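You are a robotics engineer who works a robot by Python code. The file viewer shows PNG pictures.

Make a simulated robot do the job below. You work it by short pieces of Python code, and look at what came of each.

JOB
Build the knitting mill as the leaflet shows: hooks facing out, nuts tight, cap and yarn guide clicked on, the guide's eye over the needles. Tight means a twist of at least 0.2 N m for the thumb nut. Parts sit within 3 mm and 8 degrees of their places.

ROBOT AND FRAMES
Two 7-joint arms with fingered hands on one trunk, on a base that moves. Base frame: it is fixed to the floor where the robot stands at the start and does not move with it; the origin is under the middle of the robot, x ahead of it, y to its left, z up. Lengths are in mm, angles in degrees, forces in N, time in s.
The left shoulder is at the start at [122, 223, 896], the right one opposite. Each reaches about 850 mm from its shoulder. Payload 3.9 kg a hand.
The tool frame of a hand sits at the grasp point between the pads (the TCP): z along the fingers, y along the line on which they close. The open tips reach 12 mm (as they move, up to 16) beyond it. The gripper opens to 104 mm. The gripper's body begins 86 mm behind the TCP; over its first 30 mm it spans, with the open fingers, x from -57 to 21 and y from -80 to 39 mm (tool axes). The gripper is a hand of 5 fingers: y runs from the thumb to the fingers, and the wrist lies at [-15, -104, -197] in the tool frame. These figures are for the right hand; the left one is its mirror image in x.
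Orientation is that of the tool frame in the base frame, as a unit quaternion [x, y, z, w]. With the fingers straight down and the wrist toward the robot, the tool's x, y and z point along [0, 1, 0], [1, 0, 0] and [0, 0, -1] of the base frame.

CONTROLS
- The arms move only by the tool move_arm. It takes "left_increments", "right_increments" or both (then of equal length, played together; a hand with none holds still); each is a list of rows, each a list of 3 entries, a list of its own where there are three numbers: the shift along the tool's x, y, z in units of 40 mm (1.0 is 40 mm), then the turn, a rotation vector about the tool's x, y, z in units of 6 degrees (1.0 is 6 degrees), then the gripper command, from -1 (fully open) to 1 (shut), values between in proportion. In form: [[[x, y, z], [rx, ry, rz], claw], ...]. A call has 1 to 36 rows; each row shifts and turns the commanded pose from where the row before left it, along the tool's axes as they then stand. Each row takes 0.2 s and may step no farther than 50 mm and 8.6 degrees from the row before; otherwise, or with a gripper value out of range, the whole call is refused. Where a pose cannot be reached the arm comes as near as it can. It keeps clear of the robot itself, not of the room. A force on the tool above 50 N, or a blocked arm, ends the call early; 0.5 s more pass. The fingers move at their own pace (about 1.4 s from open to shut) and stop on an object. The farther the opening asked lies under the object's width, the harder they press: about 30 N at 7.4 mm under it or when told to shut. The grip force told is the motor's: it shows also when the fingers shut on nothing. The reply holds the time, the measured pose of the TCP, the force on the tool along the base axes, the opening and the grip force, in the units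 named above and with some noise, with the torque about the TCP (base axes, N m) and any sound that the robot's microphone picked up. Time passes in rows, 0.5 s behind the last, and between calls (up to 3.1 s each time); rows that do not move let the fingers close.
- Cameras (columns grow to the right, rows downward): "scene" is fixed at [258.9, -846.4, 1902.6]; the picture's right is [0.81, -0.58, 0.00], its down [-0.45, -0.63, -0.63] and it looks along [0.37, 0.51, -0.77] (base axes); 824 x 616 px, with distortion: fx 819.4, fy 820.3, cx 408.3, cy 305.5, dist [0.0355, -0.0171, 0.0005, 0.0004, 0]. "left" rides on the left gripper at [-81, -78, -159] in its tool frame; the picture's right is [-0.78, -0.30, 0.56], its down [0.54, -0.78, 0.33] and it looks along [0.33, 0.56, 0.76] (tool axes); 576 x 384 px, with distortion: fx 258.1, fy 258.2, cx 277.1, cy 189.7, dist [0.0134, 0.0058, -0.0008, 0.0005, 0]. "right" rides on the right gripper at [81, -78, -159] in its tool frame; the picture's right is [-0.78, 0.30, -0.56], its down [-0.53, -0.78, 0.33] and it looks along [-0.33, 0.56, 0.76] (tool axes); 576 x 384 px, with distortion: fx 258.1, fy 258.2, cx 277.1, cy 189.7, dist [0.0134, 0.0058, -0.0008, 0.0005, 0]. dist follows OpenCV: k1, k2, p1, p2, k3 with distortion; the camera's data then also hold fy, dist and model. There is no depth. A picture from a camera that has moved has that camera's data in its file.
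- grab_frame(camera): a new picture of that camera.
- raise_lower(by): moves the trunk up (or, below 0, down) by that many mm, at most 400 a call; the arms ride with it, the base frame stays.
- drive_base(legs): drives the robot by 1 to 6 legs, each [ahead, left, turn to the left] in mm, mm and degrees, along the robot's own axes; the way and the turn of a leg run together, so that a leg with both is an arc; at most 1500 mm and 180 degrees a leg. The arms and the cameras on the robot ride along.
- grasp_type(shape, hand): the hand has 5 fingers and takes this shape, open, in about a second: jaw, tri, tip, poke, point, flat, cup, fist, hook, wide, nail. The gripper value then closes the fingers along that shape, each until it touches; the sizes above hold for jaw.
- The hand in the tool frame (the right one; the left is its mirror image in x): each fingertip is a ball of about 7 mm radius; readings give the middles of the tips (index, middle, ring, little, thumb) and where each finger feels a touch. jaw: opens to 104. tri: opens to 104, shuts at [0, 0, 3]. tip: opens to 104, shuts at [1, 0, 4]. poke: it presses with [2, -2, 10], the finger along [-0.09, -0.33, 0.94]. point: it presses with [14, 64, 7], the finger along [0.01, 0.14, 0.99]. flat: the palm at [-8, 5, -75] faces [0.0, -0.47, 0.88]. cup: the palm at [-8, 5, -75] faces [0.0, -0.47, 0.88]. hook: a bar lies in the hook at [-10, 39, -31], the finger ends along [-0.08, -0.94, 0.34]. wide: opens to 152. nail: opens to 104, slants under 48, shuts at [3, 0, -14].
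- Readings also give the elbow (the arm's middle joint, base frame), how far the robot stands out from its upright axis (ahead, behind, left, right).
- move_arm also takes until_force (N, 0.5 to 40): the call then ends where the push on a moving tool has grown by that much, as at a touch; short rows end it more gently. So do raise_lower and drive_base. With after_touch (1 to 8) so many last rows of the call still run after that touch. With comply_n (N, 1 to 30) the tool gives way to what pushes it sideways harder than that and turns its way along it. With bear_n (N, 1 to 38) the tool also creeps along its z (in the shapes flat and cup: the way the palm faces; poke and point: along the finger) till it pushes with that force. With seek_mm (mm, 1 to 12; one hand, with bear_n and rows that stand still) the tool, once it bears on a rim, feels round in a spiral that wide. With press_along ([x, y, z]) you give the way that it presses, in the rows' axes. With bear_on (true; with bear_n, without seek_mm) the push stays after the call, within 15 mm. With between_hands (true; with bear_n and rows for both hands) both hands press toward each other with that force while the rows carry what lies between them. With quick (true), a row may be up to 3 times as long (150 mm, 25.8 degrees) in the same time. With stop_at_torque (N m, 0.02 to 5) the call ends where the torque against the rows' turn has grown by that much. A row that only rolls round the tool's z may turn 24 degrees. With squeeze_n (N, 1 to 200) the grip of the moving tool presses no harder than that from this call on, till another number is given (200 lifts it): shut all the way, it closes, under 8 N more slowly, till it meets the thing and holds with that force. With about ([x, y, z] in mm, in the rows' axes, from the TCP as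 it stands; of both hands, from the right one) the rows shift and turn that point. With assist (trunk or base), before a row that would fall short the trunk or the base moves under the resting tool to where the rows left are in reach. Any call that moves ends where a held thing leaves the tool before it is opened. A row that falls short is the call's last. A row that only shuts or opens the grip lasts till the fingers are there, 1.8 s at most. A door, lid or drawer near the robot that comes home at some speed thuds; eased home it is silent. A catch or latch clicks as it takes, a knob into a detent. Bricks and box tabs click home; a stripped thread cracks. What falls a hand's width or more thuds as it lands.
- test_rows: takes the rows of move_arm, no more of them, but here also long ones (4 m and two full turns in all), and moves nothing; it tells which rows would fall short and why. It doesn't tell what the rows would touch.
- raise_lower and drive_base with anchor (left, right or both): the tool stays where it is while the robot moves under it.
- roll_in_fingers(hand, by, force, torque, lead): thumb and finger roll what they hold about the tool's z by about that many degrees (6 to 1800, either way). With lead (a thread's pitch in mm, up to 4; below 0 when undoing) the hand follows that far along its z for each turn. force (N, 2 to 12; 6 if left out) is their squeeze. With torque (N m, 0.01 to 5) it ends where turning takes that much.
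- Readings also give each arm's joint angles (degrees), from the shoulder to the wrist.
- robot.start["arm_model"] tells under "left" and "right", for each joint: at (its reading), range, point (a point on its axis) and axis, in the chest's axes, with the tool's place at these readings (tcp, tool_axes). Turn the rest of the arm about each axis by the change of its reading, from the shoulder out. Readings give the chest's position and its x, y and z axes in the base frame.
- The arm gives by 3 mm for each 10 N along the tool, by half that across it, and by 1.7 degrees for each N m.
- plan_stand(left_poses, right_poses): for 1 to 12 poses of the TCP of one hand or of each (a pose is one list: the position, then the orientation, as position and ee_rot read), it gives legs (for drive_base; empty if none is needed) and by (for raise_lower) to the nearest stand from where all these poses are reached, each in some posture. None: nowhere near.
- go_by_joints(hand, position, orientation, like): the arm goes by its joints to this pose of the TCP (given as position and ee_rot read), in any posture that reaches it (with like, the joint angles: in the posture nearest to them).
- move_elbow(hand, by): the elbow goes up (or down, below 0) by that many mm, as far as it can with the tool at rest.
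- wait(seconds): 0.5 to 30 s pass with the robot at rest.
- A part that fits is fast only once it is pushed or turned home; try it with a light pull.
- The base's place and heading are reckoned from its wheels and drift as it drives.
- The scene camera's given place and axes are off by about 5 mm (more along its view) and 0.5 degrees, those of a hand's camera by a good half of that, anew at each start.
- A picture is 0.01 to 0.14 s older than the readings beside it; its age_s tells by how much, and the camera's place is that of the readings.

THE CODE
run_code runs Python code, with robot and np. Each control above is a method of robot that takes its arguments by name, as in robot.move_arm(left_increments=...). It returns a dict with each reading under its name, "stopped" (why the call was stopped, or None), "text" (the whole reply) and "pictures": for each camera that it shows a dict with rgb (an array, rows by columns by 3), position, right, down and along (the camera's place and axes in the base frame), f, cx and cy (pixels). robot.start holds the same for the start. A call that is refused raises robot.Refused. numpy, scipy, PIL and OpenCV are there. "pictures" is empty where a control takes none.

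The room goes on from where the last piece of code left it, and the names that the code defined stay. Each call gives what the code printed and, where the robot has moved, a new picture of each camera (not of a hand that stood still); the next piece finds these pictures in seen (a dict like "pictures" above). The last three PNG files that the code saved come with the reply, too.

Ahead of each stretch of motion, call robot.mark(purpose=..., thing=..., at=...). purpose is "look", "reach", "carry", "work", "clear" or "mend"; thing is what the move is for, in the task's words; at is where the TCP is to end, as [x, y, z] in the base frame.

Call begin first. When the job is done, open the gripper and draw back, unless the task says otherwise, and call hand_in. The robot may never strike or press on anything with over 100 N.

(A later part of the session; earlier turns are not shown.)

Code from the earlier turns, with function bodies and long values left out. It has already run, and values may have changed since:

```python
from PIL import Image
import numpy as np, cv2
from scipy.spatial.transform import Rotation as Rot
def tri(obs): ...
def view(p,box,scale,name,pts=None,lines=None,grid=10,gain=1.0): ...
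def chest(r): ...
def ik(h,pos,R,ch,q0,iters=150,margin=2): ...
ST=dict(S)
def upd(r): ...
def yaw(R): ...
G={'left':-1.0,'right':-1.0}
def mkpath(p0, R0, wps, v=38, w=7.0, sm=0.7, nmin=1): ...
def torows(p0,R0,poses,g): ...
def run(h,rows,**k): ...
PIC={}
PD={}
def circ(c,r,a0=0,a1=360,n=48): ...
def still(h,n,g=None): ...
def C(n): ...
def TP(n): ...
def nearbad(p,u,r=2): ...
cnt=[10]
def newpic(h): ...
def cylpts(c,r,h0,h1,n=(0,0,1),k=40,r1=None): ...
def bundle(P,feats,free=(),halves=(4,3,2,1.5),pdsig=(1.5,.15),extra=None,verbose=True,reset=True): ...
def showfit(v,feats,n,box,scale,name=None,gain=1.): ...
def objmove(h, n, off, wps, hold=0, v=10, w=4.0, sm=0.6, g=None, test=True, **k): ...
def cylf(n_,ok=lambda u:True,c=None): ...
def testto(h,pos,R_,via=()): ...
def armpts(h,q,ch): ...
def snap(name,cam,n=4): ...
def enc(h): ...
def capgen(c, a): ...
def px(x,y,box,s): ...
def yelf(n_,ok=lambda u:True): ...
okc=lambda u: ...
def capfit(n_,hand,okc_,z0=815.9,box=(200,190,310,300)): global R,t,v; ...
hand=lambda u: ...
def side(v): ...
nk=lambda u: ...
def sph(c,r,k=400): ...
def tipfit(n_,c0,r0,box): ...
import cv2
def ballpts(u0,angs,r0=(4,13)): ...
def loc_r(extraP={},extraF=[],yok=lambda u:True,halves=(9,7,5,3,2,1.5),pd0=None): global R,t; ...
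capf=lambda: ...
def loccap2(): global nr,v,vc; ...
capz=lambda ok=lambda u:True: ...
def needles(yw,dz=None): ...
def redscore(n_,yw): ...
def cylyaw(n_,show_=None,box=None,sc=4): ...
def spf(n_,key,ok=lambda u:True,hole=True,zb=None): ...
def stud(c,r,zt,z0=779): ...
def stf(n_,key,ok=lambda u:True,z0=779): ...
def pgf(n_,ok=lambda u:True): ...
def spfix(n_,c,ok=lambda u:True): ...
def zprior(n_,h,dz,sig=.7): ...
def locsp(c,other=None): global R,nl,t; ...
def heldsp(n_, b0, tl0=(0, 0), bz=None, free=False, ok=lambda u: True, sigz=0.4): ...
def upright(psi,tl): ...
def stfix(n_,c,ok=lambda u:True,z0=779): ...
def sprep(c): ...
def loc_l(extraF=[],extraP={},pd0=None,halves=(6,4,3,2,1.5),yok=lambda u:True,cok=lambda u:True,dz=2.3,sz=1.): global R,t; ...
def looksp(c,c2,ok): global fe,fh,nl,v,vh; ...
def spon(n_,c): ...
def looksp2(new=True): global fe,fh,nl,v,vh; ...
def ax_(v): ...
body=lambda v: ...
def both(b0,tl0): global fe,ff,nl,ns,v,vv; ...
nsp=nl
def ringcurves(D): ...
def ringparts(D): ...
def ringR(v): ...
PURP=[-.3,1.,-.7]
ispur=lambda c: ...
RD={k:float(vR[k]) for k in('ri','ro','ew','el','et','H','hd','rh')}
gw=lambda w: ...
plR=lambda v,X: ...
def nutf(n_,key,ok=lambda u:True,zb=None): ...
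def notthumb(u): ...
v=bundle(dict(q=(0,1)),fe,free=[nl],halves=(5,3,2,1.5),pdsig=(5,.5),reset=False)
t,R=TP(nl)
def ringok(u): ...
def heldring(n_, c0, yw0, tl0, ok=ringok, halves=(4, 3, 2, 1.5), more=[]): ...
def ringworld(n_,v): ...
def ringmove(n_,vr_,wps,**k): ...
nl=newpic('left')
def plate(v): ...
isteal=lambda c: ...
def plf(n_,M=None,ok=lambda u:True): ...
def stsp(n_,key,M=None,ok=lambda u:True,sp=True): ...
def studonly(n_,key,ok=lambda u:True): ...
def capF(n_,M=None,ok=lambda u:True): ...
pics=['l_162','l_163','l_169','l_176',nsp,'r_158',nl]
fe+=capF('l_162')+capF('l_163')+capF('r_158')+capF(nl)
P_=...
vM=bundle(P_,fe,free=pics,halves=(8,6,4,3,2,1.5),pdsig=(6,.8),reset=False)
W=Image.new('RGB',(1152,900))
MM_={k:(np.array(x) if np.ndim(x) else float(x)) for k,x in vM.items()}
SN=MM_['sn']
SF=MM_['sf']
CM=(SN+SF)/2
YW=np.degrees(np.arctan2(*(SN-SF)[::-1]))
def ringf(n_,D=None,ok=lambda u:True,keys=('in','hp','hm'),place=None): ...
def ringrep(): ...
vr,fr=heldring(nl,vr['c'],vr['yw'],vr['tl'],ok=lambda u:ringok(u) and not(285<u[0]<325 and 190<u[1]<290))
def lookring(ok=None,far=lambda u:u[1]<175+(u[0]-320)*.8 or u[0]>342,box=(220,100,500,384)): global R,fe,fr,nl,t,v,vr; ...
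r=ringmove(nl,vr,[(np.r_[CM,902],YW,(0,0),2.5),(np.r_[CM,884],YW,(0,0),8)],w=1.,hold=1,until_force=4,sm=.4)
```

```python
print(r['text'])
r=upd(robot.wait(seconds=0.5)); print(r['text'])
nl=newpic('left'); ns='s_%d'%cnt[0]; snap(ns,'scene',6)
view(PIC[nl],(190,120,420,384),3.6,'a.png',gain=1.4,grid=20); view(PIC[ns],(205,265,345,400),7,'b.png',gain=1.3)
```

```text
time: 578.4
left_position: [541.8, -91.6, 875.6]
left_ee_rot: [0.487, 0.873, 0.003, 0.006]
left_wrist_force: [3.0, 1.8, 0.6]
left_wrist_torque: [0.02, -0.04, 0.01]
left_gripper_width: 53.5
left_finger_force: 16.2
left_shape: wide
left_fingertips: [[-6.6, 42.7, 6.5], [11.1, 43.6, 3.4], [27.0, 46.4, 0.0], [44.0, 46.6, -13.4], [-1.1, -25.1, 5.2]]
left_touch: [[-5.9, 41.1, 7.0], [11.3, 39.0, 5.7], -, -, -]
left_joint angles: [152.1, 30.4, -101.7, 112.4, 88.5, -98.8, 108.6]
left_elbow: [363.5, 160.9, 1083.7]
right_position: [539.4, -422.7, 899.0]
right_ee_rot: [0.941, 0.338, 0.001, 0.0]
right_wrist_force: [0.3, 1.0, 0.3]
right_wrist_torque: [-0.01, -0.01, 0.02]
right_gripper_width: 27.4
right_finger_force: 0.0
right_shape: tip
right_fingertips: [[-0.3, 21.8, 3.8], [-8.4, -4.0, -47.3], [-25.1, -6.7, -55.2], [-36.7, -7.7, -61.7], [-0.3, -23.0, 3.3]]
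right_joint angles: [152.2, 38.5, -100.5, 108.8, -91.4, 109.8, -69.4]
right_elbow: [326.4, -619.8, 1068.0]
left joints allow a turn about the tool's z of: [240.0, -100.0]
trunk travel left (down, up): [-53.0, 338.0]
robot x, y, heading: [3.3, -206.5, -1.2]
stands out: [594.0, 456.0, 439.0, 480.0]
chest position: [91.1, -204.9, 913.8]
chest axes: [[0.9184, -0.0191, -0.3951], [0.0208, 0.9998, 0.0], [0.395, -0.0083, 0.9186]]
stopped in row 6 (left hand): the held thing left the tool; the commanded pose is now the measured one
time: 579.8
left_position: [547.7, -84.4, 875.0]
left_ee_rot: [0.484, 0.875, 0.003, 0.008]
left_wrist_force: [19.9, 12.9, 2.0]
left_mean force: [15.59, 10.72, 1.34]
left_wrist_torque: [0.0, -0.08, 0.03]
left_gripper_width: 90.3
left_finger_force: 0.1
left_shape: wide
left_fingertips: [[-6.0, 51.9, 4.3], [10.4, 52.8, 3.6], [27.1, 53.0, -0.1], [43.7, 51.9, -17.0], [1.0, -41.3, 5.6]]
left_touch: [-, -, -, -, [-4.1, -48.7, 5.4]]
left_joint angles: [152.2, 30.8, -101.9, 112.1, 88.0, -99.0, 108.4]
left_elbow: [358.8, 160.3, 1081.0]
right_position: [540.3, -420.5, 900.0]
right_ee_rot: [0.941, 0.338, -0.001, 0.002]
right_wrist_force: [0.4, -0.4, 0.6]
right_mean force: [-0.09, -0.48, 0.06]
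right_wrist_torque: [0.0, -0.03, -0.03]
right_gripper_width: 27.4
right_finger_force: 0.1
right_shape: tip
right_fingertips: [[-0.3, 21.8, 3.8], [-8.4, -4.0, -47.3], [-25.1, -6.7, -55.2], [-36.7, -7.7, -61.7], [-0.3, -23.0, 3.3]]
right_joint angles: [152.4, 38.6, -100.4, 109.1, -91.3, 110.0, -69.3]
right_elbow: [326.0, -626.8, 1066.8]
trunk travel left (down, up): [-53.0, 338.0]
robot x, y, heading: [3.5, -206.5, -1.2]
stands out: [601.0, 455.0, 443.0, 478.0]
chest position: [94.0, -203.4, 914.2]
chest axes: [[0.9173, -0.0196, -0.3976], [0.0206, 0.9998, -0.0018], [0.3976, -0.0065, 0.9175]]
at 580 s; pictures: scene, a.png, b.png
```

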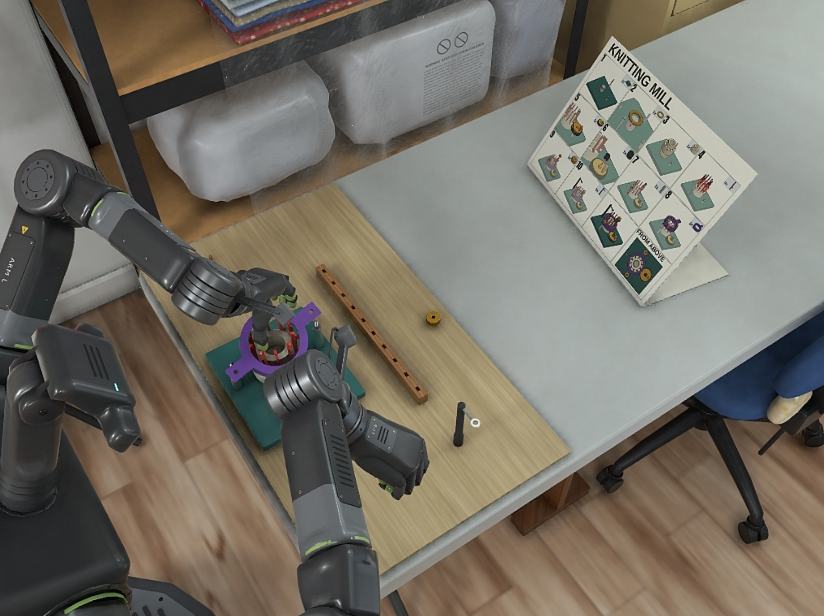

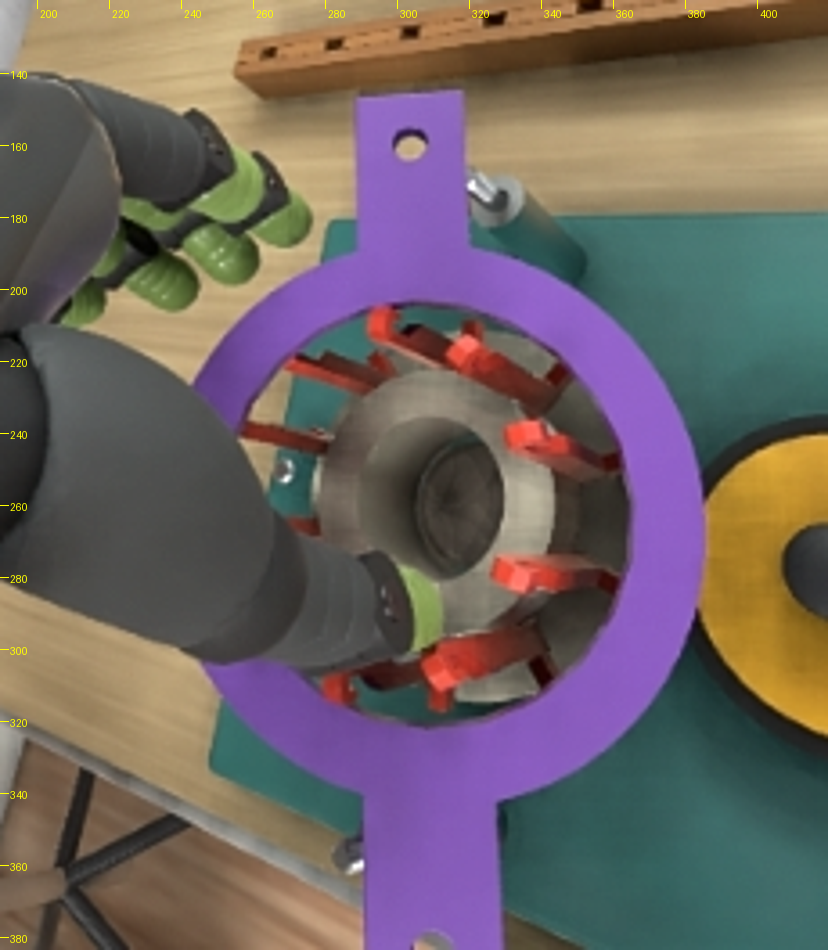

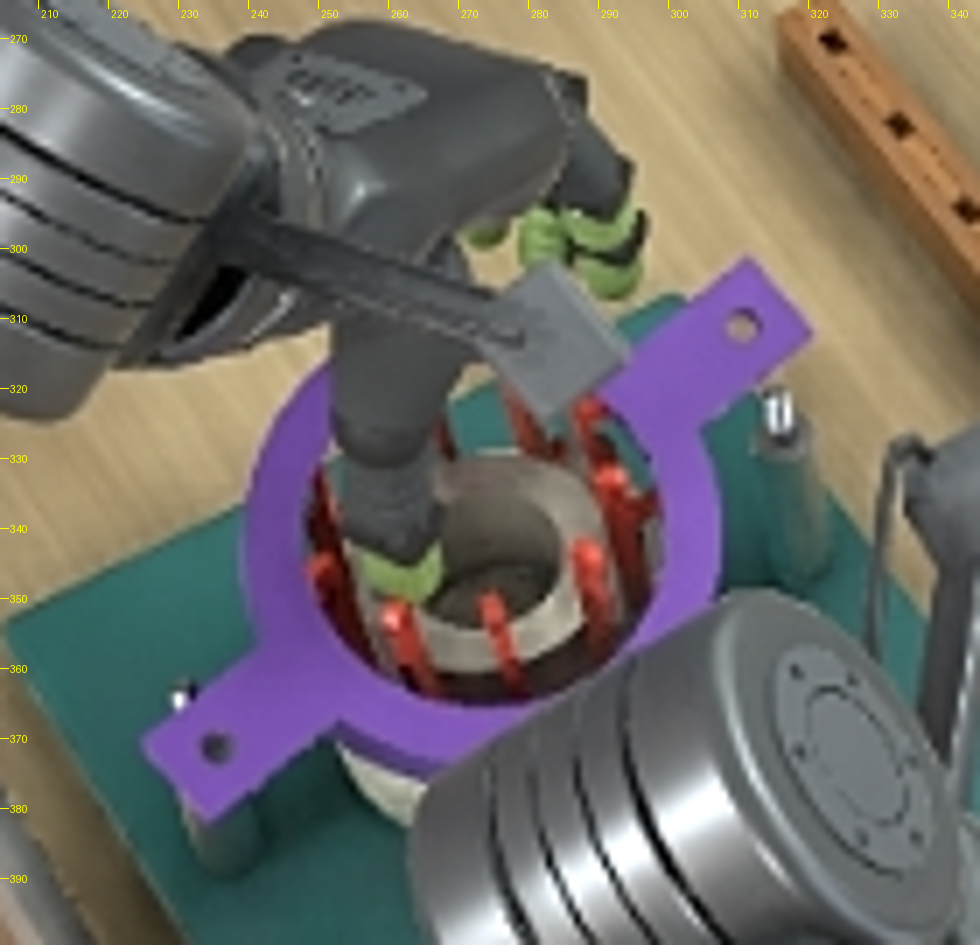

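```python
robot.mark(purpose='mend',thing='cam ring',at=[556,-80,876])
r=run('left',[[[0,5/40,0],[0,0,0],gw(74)],[[0,6/40,0],[0,0,0],gw(60)],[[0,4/40,0],[0,0,0],gw(60)]]+still('left',2,gw(60)))
print(ST['left_fingertips'],r.get('left_touch'))
nl=newpic('left'); ns='s_%d'%cnt[0]; snap(ns,'scene',6)
view(PIC[nl],(190,120,420,384),3.6,'a.png',gain=1.4,grid=20); view(PIC[ns],(205,265,345,400),7,'b.png',gain=1.3)
```

```text
left [554.35 -84.03 875.33] yaw 31.4 F [-0.4, 0.0, 0.0] w 59.3 grip 0.1 q [ 151   31 -102  111   87  -98  106] 
  >> left_mean force: [0.24, 0.43, 0.31] | right_mean force: [0.28, 0.06, 0.12]
[[-6.0, 37.4, 4.3], [11.1, 37.6, 4.6], [26.9, 38.1, 0.3], [43.1, 39.7, -12.4], [-0.3, -37.1, 2.6]] None
at 581 s; pictures: scene, left, a.png, b.png
```

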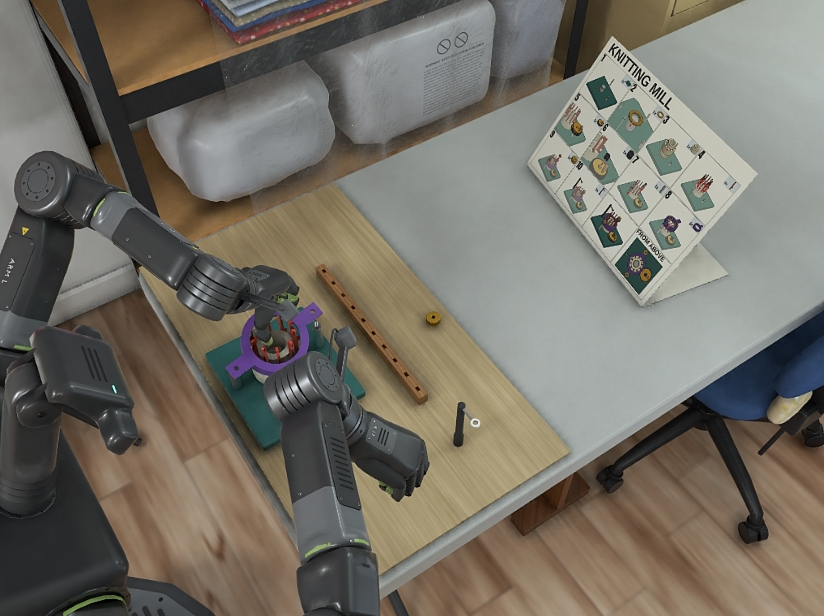

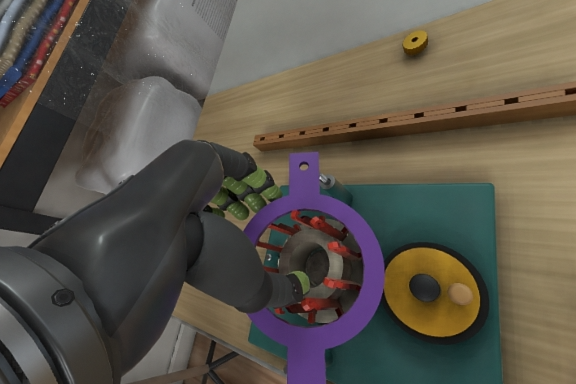

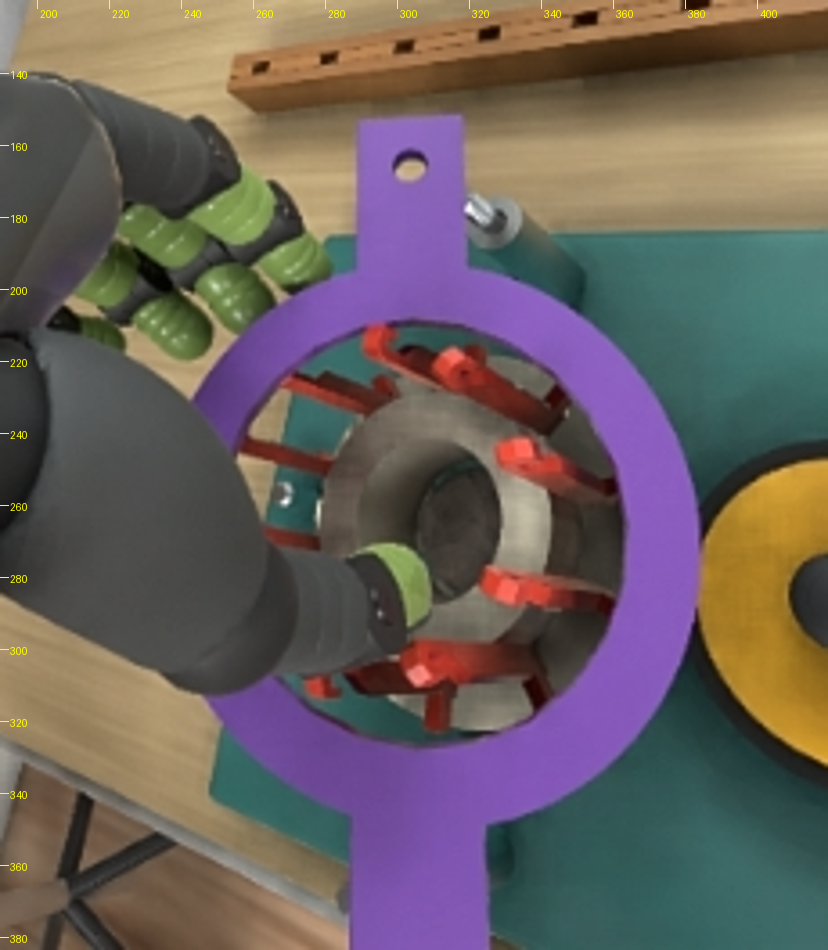

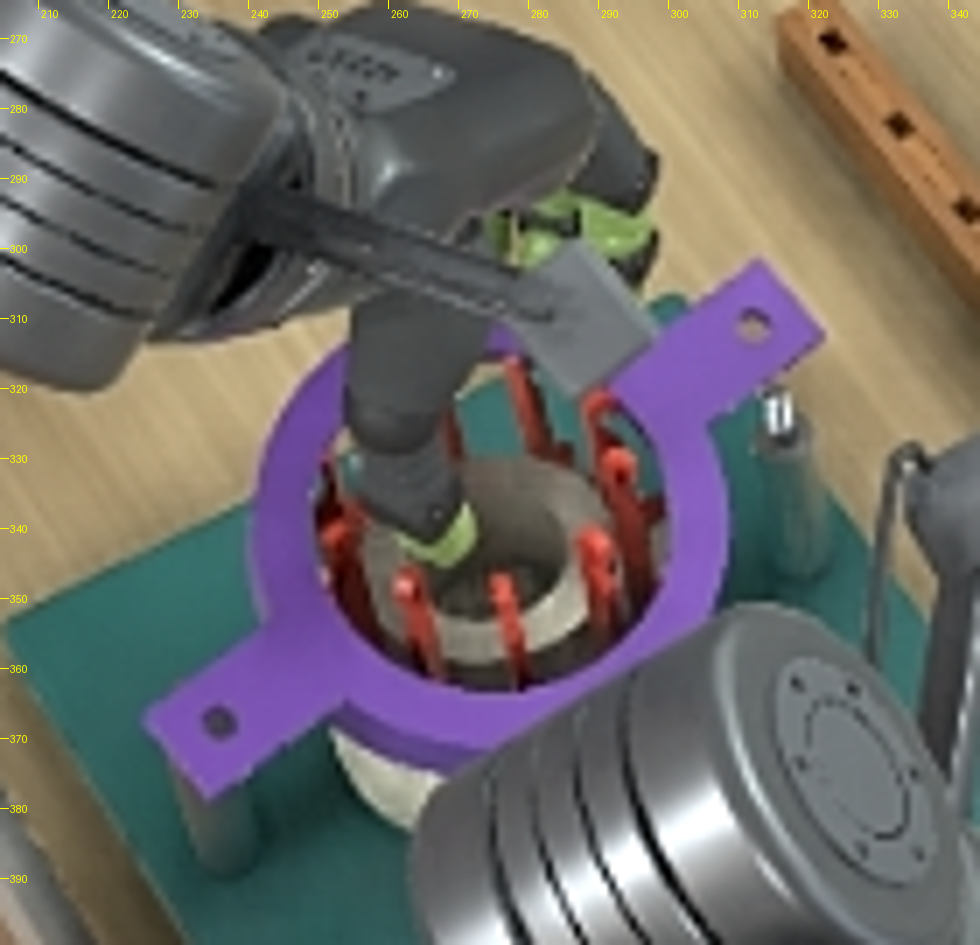

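```python
robot.mark(purpose='mend',thing='cam ring',at=[550,-86,915])
t0,R0=enc('left')
r=run('left',torows(t0,R0,mkpath(t0,R0,[(t0+[0,0,24],R0,7),(t0+[-4,-2,40],R0,12)]),G['left']),until_force=4)
nl=newpic('left'); ns='s_%d'%cnt[0]; snap(ns,'scene',6)
view(PIC[nl],(190,120,480,384),3.4,'a.png',gain=1.4,grid=20); view(PIC[ns],(205,265,345,400),7,'b.png',gain=1.3)
```

```text
left [549.85 -86.78 915.92] yaw 31.5 F [0.8, -0.5, 0.8] w 60.3 grip 0.0 q [ 154   30  -99  107   90 -101  102]
at 583 s; pictures: scene, left, a.png, b.png
```

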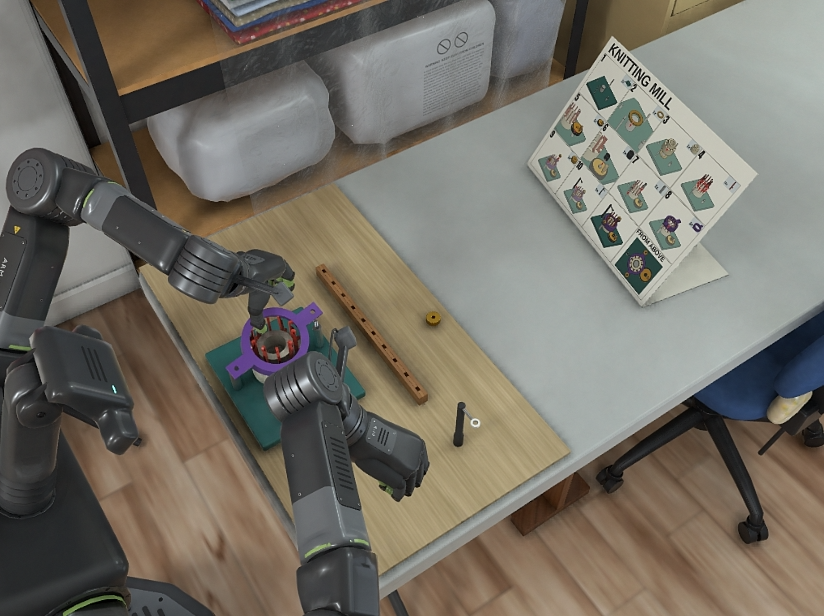

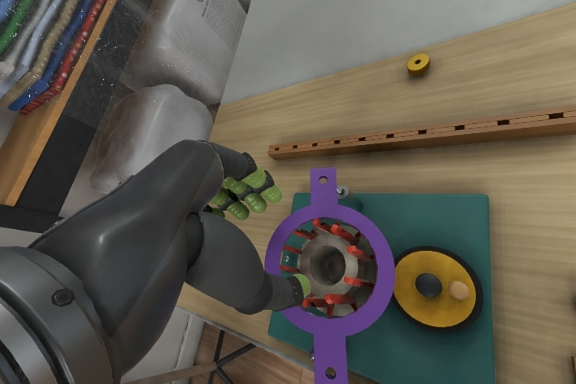

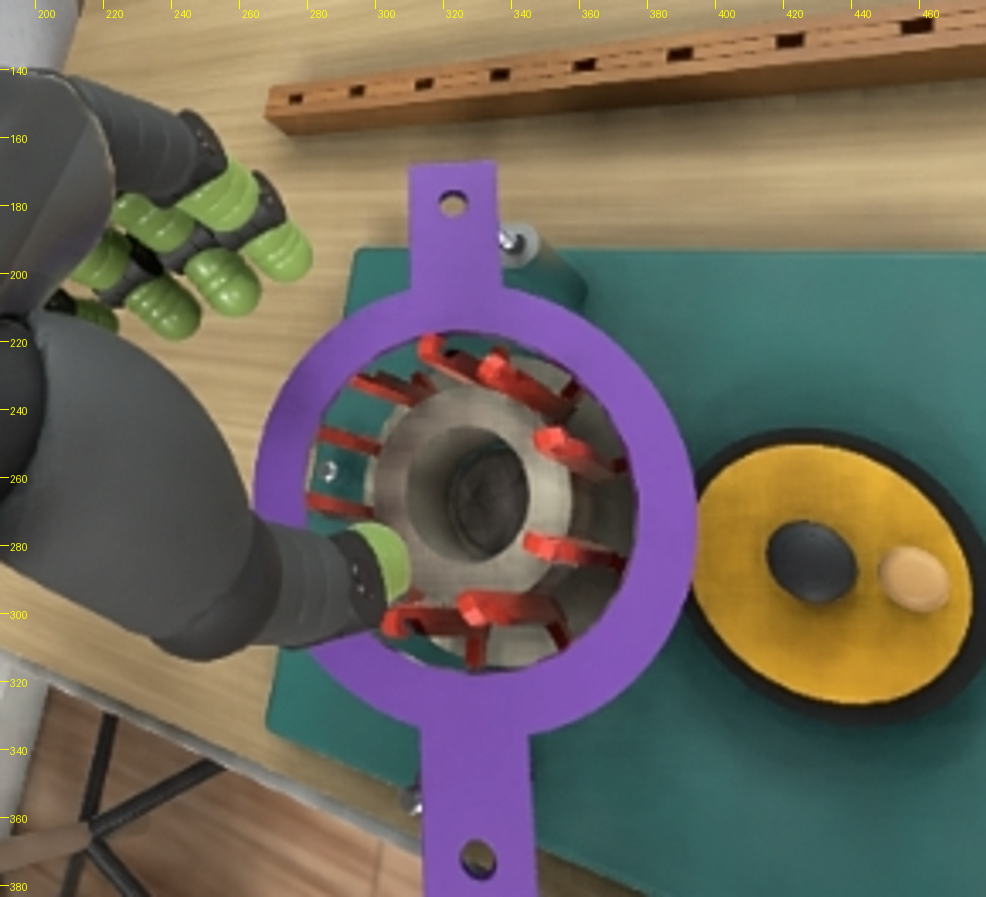

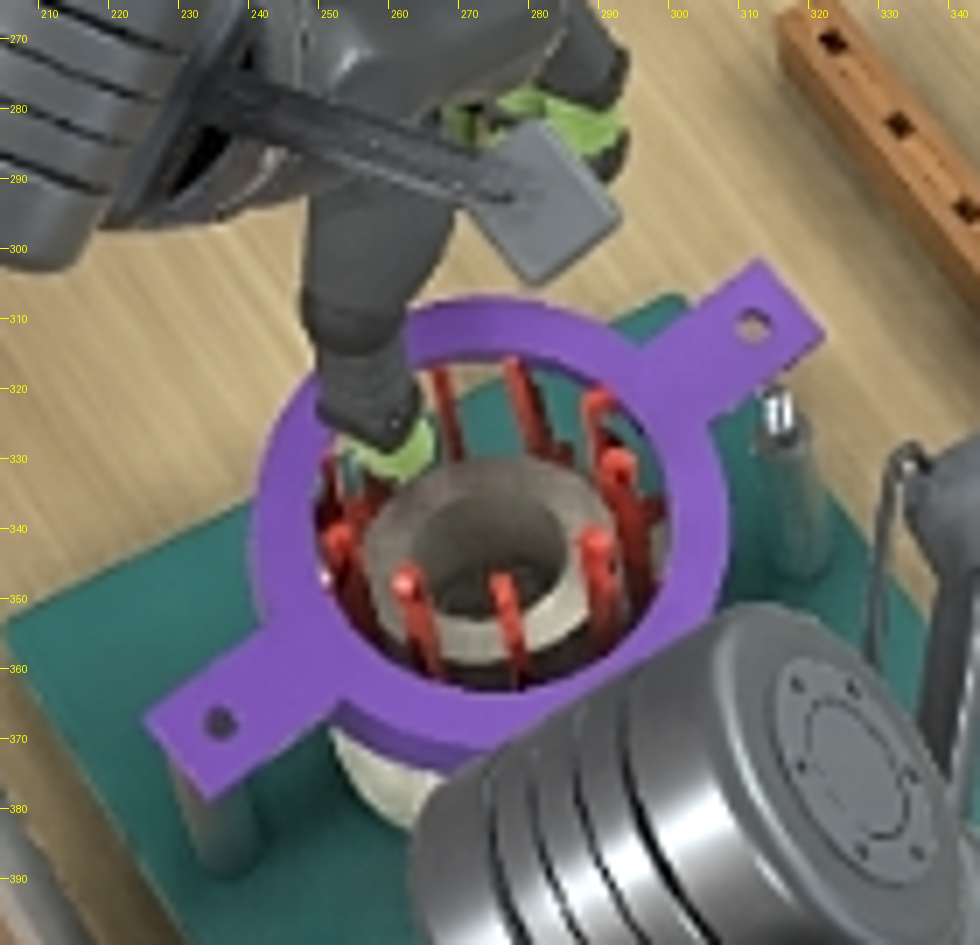

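```python
def npurf(n_):
    a=PIC[n_]['rgb'].astype(float); m=((a[...,2]>1.3*a[...,1])&(a[...,0]>1.05*a[...,1])).astype(np.uint8); m=cv2.dilate(m,np.ones((7,7),np.uint8))
    return lambda u:0<=u[0]<a.shape[1]-1 and 0<=u[1]<a.shape[0]-1 and not m[int(u[1]),int(u[0])]
def basef(n_,oksf=lambda u:True,oksn=lambda u:True,oky=lambda u:True):
    npur=npurf(n_)
    spf_=lambda key,ok_:[dict(n=n_,kind='s',t=key,f=lambda v:[cylpts(np.r_[MM_[key],0],7.45,778.5,828.5,k=32)],minG=3,step=1.,half=3,sig=.8,ok=lambda u:npur(u) and ok_(u) and not nearbad(PIC[n_],u,2))]
    return plf(n_,MM_)+[dict(n=n_,kind='c',t='yel',f=lambda v:circ(np.r_[MM_['w'],798.5],31.4,n=60),ok=lambda u:npur(u) and oky(u),sig=.8)]+spf_('sf',oksf)+spf_('sn',oksn)
PD[nl]=PD['l_184'].copy()
fb=basef(nl); v=bundle(dict(q=(0,1)),fb,free=[nl],halves=(7,5,3,2,1.5),pdsig=(6,.8),reset=False); t,R=TP(nl); print(t,t-enc('left')[0])
fs=basef(ns,oky=lambda u:False); v=bundle(dict(q=(0,1)),fs,free=[ns],halves=(4,3,2,1.5),pdsig=(4,.05))
hf_=tri([(C(nl),px(453,203,(190,120),3.4)),(C(ns),px(753,323,(205,265),7))]) if False else None
obs=[(nl,px(453,203,(190,120),3.4),-1),(ns,px(753,323,(205,265),7),-1),(nl,px(478,860,(190,120),3.4),1),(ns,px(219,722,(205,265),7),1)]
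fp=[dict(n=k,kind='p',f=(lambda v,s=s:v['c']+ringR(v)@[s*RD['hd'],0,0]),uv=uv,sig=.7) for k,uv,s in obs]
v0=bundle(dict(c=([543,-88,862],10),yw=(182,10),tl=([22,-3],[.5,10])),fp,halves=(2,2,2))
fr2=ringf(nl,RD,lambda u:not(u[0]<312 and 270<u[1]<312))+ringf(ns,RD,lambda u:u[1]<352 and not(248<u[0]<266 and u[1]<333) or u[0]<258 and u[1]>335)
vw=bundle(dict(c=(v0['c'],10),yw=(v0['yw'],10),tl=(v0['tl'],10)),fp+fr2,halves=(6,5,4,3,2,1.5))
def ringinfo(vw):
    Rw=ringR(vw); cw=vw['c']; hn=cw+Rw@[RD['hd'],0,-RD['et']]; hf=cw+Rw@[-RD['hd'],0,-RD['et']]
    print('top',cw,'off',cw[:2]-CM,'normal',Rw[:,2],'ear dir',np.degrees(np.arctan2(Rw[1,0],Rw[0,0]))%360-YW,'\n near hole',hn[:2]-SN,round(hn[2],1),'far hole',hf[:2]-SF,round(hf[2],1))
    for a in(90,270): print(' lip under',a,cw+Rw@[0,40*np.sin(np.radians(a)),-5.5],'skirt bottom',cw+Rw@[0,50*np.sin(np.radians(a)),-27.7])
ringinfo(vw)
W=Image.new('RGB',(1150,700)); W.paste(showfit({**v,**vw},fr2+fb,nl,(250,150,440,384),3,None,gain=1.3),(0,0)); W.paste(showfit({**v,**vw},fr2+fs,ns,(200,285,330,400),4.4,None,gain=1.3),(575,0)); W.save('a.png')
```

```text
q 0.0 +- 1.0
   pd l_187 [-3.62 -5.45  0.91  0.77 -0.73  0.42]
   feats [('l_187', 'plate', 58, 0.18), ('l_187', 'yel', 49, 0.39), ('l_187', 'sf', 30, 0.16), ('l_187', 'sn', 0, None)]
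[552.52 -82.64 917.13] [ 3.15 -1.2   1.88]
   q 0.0 +- 1.0
   pd s_187 [-0.27  0.26  1.92  0.01  0.    0.  ]
   feats [('s_187', 'plate', 24, 0.16), ('s_187', 'yel', 0, None), ('s_187', 'sf', 39, 0.6), ('s_187', 'sn', 22, 0.43)]
   c [ 540.17 -100.63  867.31] +- [0.64 0.56 0.99]
   yw 188.36 +- 0.48
   tl [22.   -1.49] +- [0.5  1.59]
   feats [('l_187', 'p', 2, 0.16), ('s_187', 'p', 2, 0.22), ('l_187', 'p', 2, 0.06), ('s_187', 'p', 2, 0.09)]
   c [ 540.5  -101.19  868.5 ] +- [0.05 0.05 0.1 ]
   yw 188.67 +- 0.05
   tl [22.55 -0.62] +- [0.27 0.18]
   feats [('l_187', 'p', 2, 0.19), ('s_187', 'p', 2, 0.25), ('l_187', 'p', 2, 0.43), ('s_187', 'p', 2, 0.42), ('l_187', 'sil', 199, 0.2), ('l_187', 'in', 57, 0.35), ('l_187', 'hp', 20, 0.27), ('l_187', 'hm', 20, 0.28), ('s_187', 'sil', 88, 0.27), ('s_187', 'in', 41, 0.36), ('s_187', 'hp', 20, 0.49), ('s_187', 'hm', 15, 0.35)]
top [ 540.5  -101.19  868.5 ] off [ -2.32 -12.79] normal [-0.01 -0.38  0.92] ear dir 9.957575284771849 
 near hole [ -1.14 -23.82] 858.3 far hole [-3.38  2.41] 868.6
 lip under 90 [ 546.67 -135.61  848.32] skirt bottom [ 548.43 -136.23  824.05]
 lip under 270 [534.44 -62.55 878.52] skirt bottom [533.15 -44.9  861.79]
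at 583 s; pictures: a.png
```

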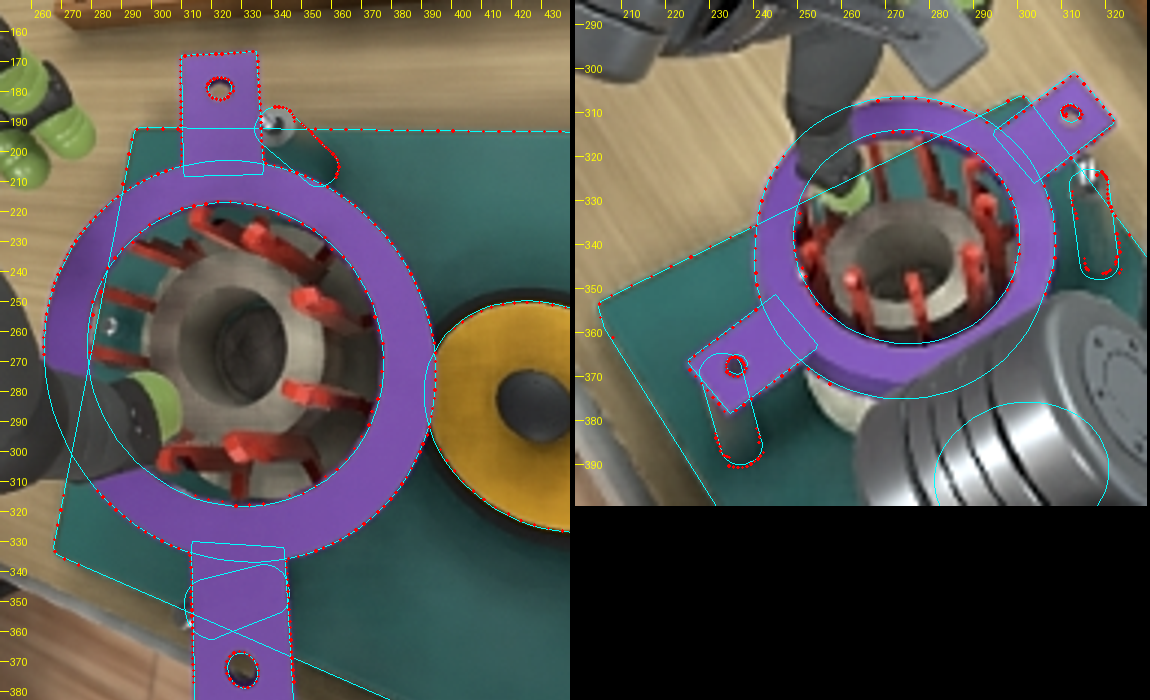

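```python
ims=[]
for k in ('l_180','l_181','l_182','l_183'):
    t_,R_=TP(k); L=[]
    for y in(-70,-60,-50,-40): L.append(np.array([t_+R_@[-8,y,z] for z in np.linspace(-45,15,7)]))
    for z in(-40,-30,-20,-10,0,10): L.append(np.array([t_+R_@[-8,y,z] for y in np.linspace(-70,-40,4)]))
    ims.append(view(C(k),(245,265,345,365),5.5,None,lines=L,gain=1.6))
W=Image.new('RGB',(1105,1105)); [W.paste(im,(555*(i%2),555*(i//2))) for i,im in enumerate(ims)]; W.save('a.png')
```

```text
at 583 s; pictures: a.png
```

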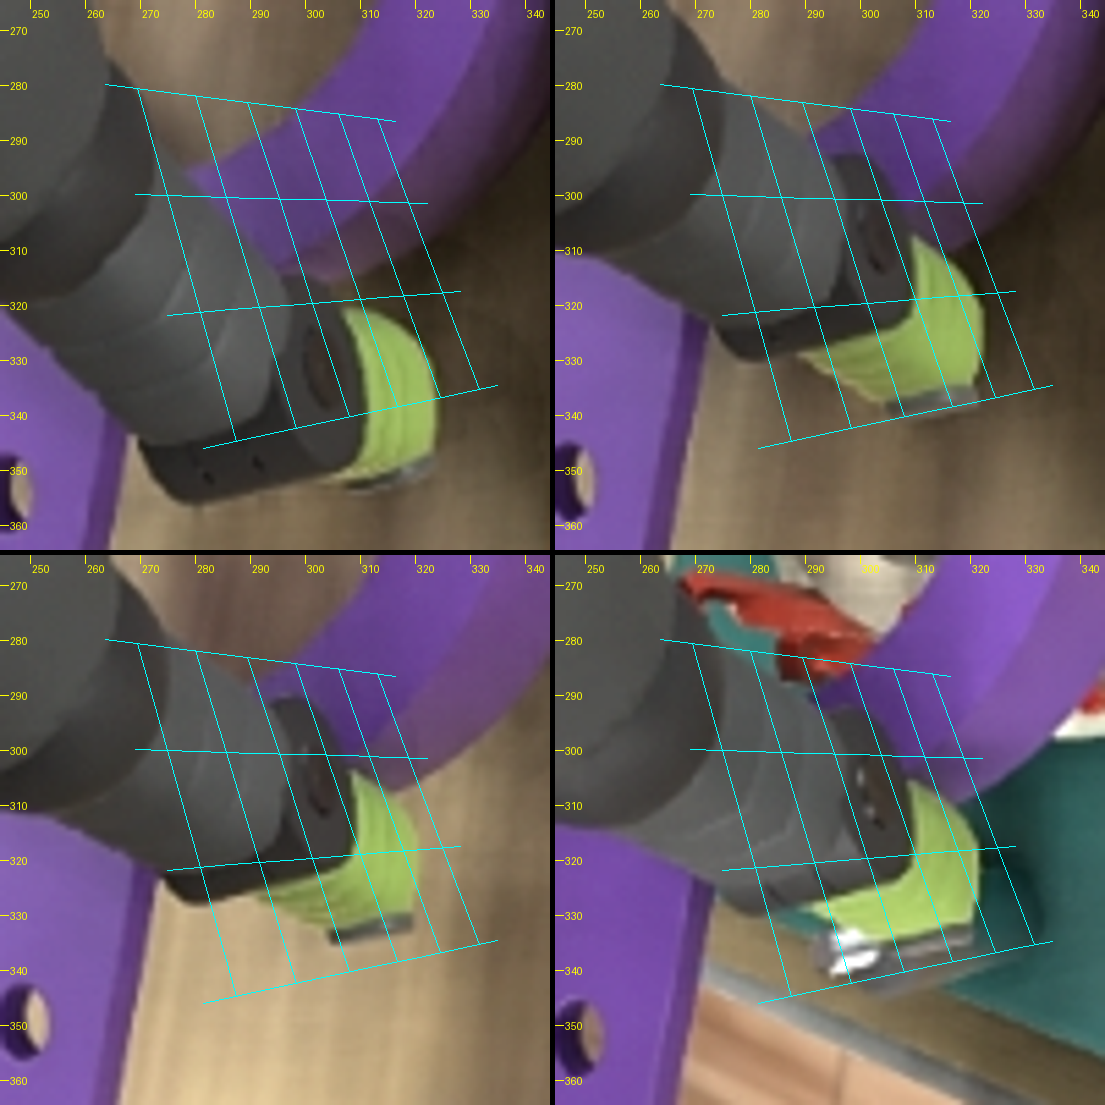

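```python
Rw=ringR(vw); cw=vw['c']; want=dict(c=np.array([1.2,-.3,3.]),yw=55.4,tl=np.zeros(2))
Fm=Rw@ringR(want).T; Rg=Fm@np.diag([1,-1,-1.]); tg=cw-Fm@want['c']; print(tg,yaw(Rg),Rg[:,2]); nrm_=Rw[:,2]
print(testto('left',tg-[3,-1,2],Rg,via=[(tg+25*nrm_,Rg)]))
ch=chest(ST); q,e,el=ik('left',tg,Rg,ch,np.array(ST['left_joint angles'])); print(q.round(),e)
A_,_,_=armpts('left',q,ch); B_,_,_=armpts('right',np.array(ST['right_joint angles']),ch)
print(sorted((round(np.linalg.norm(a-b)-ra-rb),na,nb) for a,ra,na in A_ for b,rb,nb in B_)[:4])
```

```text
[ 541.13 -101.03  865.32] 40.99556732320956 [ 0.01  0.38 -0.92]
every row is in reach
[ 153.   10. -111.  102.   90. -113.  115.] 7.068405882287182e-07
[(17, 'wrist', 'wrist'), (33, 'fore', 'wrist'), (33, 'wrist', 'fore'), (38, 'wrist', 'cam')]
at 583 s; pictures: scene
```

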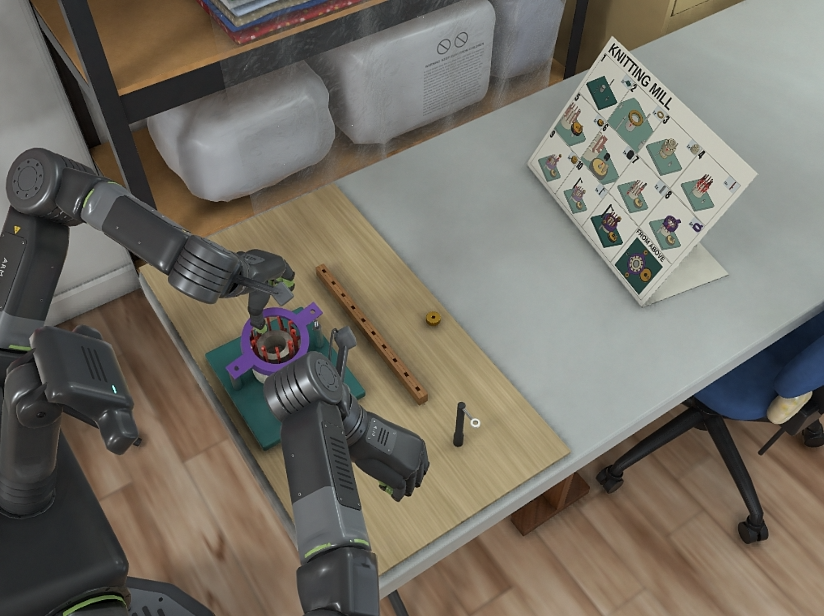

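```python
robot.mark(purpose='mend',thing='cam ring',at=(tg+16*nrm_).round().tolist())
t,R=TP(nl)
r=objmove('left',nl,[0,0,0],[(tg+40*nrm_+[0,3,0],Rg),(tg+16*nrm_,Rg,7)],v=8,w=4,hold=1,g=gw(122),squeeze_n=7)
def ringnow(v0,hand=ringok,halves=(6,4,3,2,1.5)):
    # locates the new picture on the plate and fits the ring in it
    global nl,t,R,vr,fr,fb,v
    n0=nl; nl=newpic('left'); PD[nl]=PD[n0].copy()
    fb=basef(nl); v=bundle(dict(q=(0,1)),fb,free=[nl],halves=(7,5,3,2,1.5),pdsig=(6,.8),reset=False); t,R=TP(nl); print('tcp',t,t-enc('left')[0])
    if v0 is not None:
        Fm=R@np.diag([1,-1,-1.]); Rr=Fm.T@ringR(v0); n_=Rr[:,2]; tl=np.degrees([-n_[1],n_[0]]); Rz=Rot.from_rotvec(np.radians([tl[0],tl[1],0])).as_matrix().T@Rr
        vr=dict(c=Fm.T@(v0['c']-t),yw=np.degrees(np.arctan2(Rz[1,0],Rz[0,0])),tl=tl)
    vr,fr=heldring(nl,vr['c'],vr['yw'],vr['tl'],ok=hand,halves=halves); ringrep()
    showfit({**v,**vr},fb+fr,nl,(200,100,500,384),3.1,'a.png',gain=1.3)
ringnow(vw,lambda u:not(u[0]<332 and u[1]>212+max(0,u[0]-235)*1.1 and not (u[0]<275 and u[1]>335)))
```

```text
left [ 538.8  -110.85  879.  ] yaw 39.8 F [-0.6, 0.7, -0.8] w 122.5 grip 0.0 q [ 156    8 -112  102   92 -112  114] 
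   q 0.0 +- 1.0
   pd l_188 [-1.82 -6.78 -1.79  1.05 -0.33  0.17]
   feats [('l_188', 'plate', 39, 0.15), ('l_188', 'yel', 60, 0.31), ('l_188', 'sf', 102, 0.23), ('l_188', 'sn', 44, 0.64)]
tcp [ 541.4  -109.57  881.84] [ 2.96 -3.28  2.89]
   c [  1.97  -0.91 -14.9 ] +- [0.06 0.07 0.08]
   yw 55.07 +- 0.1
   tl [ 0.25 -0.43] +- [0.12 0.16]
   feats [('l_188', 'sil', 159, 0.07), ('l_188', 'in', 42, 0.15), ('l_188', 'hp', 17, 0.18), ('l_188', 'hm', 16, 0.23)]
ring [ 540.81 -101.85  868.93] off [ -2.   -13.45] yaw err 10.19 tilt [  0.01 -22.52] 
 near hole [ -0.88 -24.73] 859.4 far hole [-3.13  2.11] 868.5
at 586 s; pictures: scene, left, a.png
```

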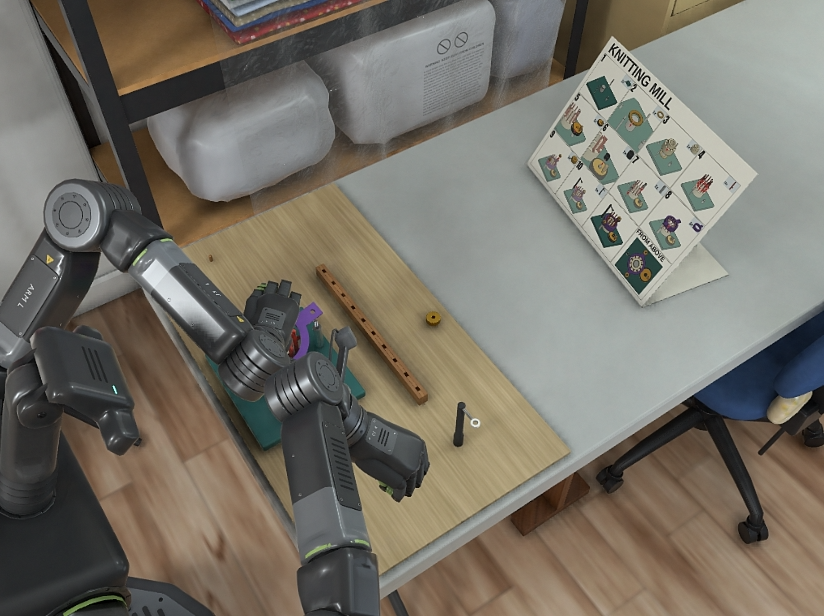

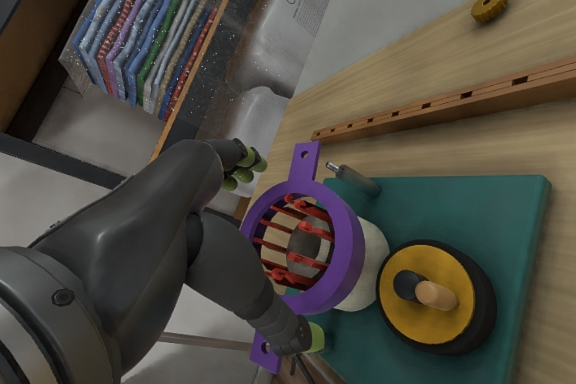

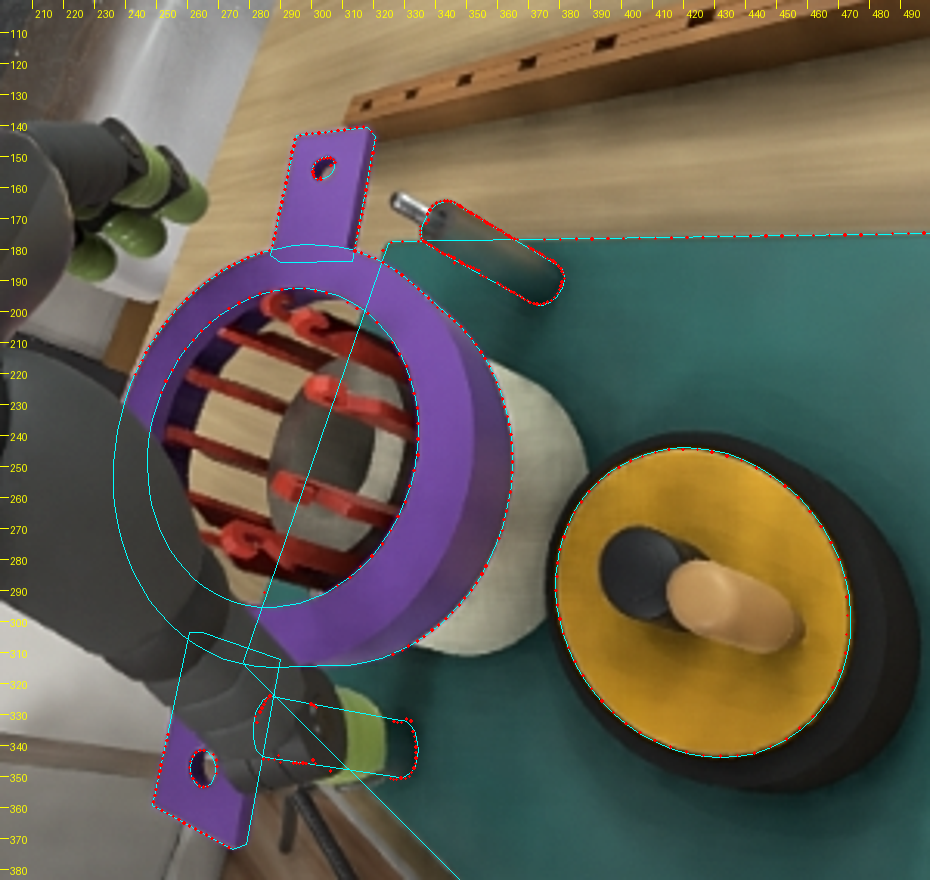

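```python
robot.mark(purpose='mend',thing='cam ring',at=tg.round().tolist())
d=np.array([.8,.6,18.4]); fr_=[.15,.3,.3,.17,.08]
r=run('left',[[list(d*f/40),[0,0,0],G['left']] for f in fr_]+still('left',1),until_force=4)
vr['c']=np.array([1.2,-.3,3.5]); ringnow(None,lambda u:not(u[0]<332 and u[1]>212+max(0,u[0]-228)*1.1 and not (u[0]<268 and u[1]>335)))
```

```text
left [ 539.2  -102.19  862.53] yaw 39.8 F [0.4, 0.3, 0.0] w 122.5 grip 0.1 q [ 155    9 -113  104   91 -111  116] 
   q 0.0 +- 1.0
   pd l_189 [-1.66 -7.18 -1.55  1.24 -0.35  0.17]
   feats [('l_189', 'plate', 42, 0.31), ('l_189', 'yel', 60, 0.37), ('l_189', 'sf', 108, 0.14), ('l_189', 'sn', 41, 0.56)]
tcp [ 541.58 -100.93  865.04] [ 3.18 -2.98  3.03]
   c [1.   0.32 4.15] +- [0.05 0.06 0.07]
   yw 55.07 +- 0.08
   tl [ 0.17 -0.44] +- [0.1  0.13]
   feats [('l_189', 'sil', 182, 0.07), ('l_189', 'in', 39, 0.19), ('l_189', 'hp', 18, 0.16), ('l_189', 'hm', 17, 0.15)]
ring [ 540.63 -102.08  869.05] off [ -2.18 -13.69] yaw err 10.29 tilt [  0.13 -22.48] 
 near hole [ -1.06 -25.11] 859.6 far hole [-3.33  2.  ] 868.5
at 588 s; pictures: scene, left, a.png
```

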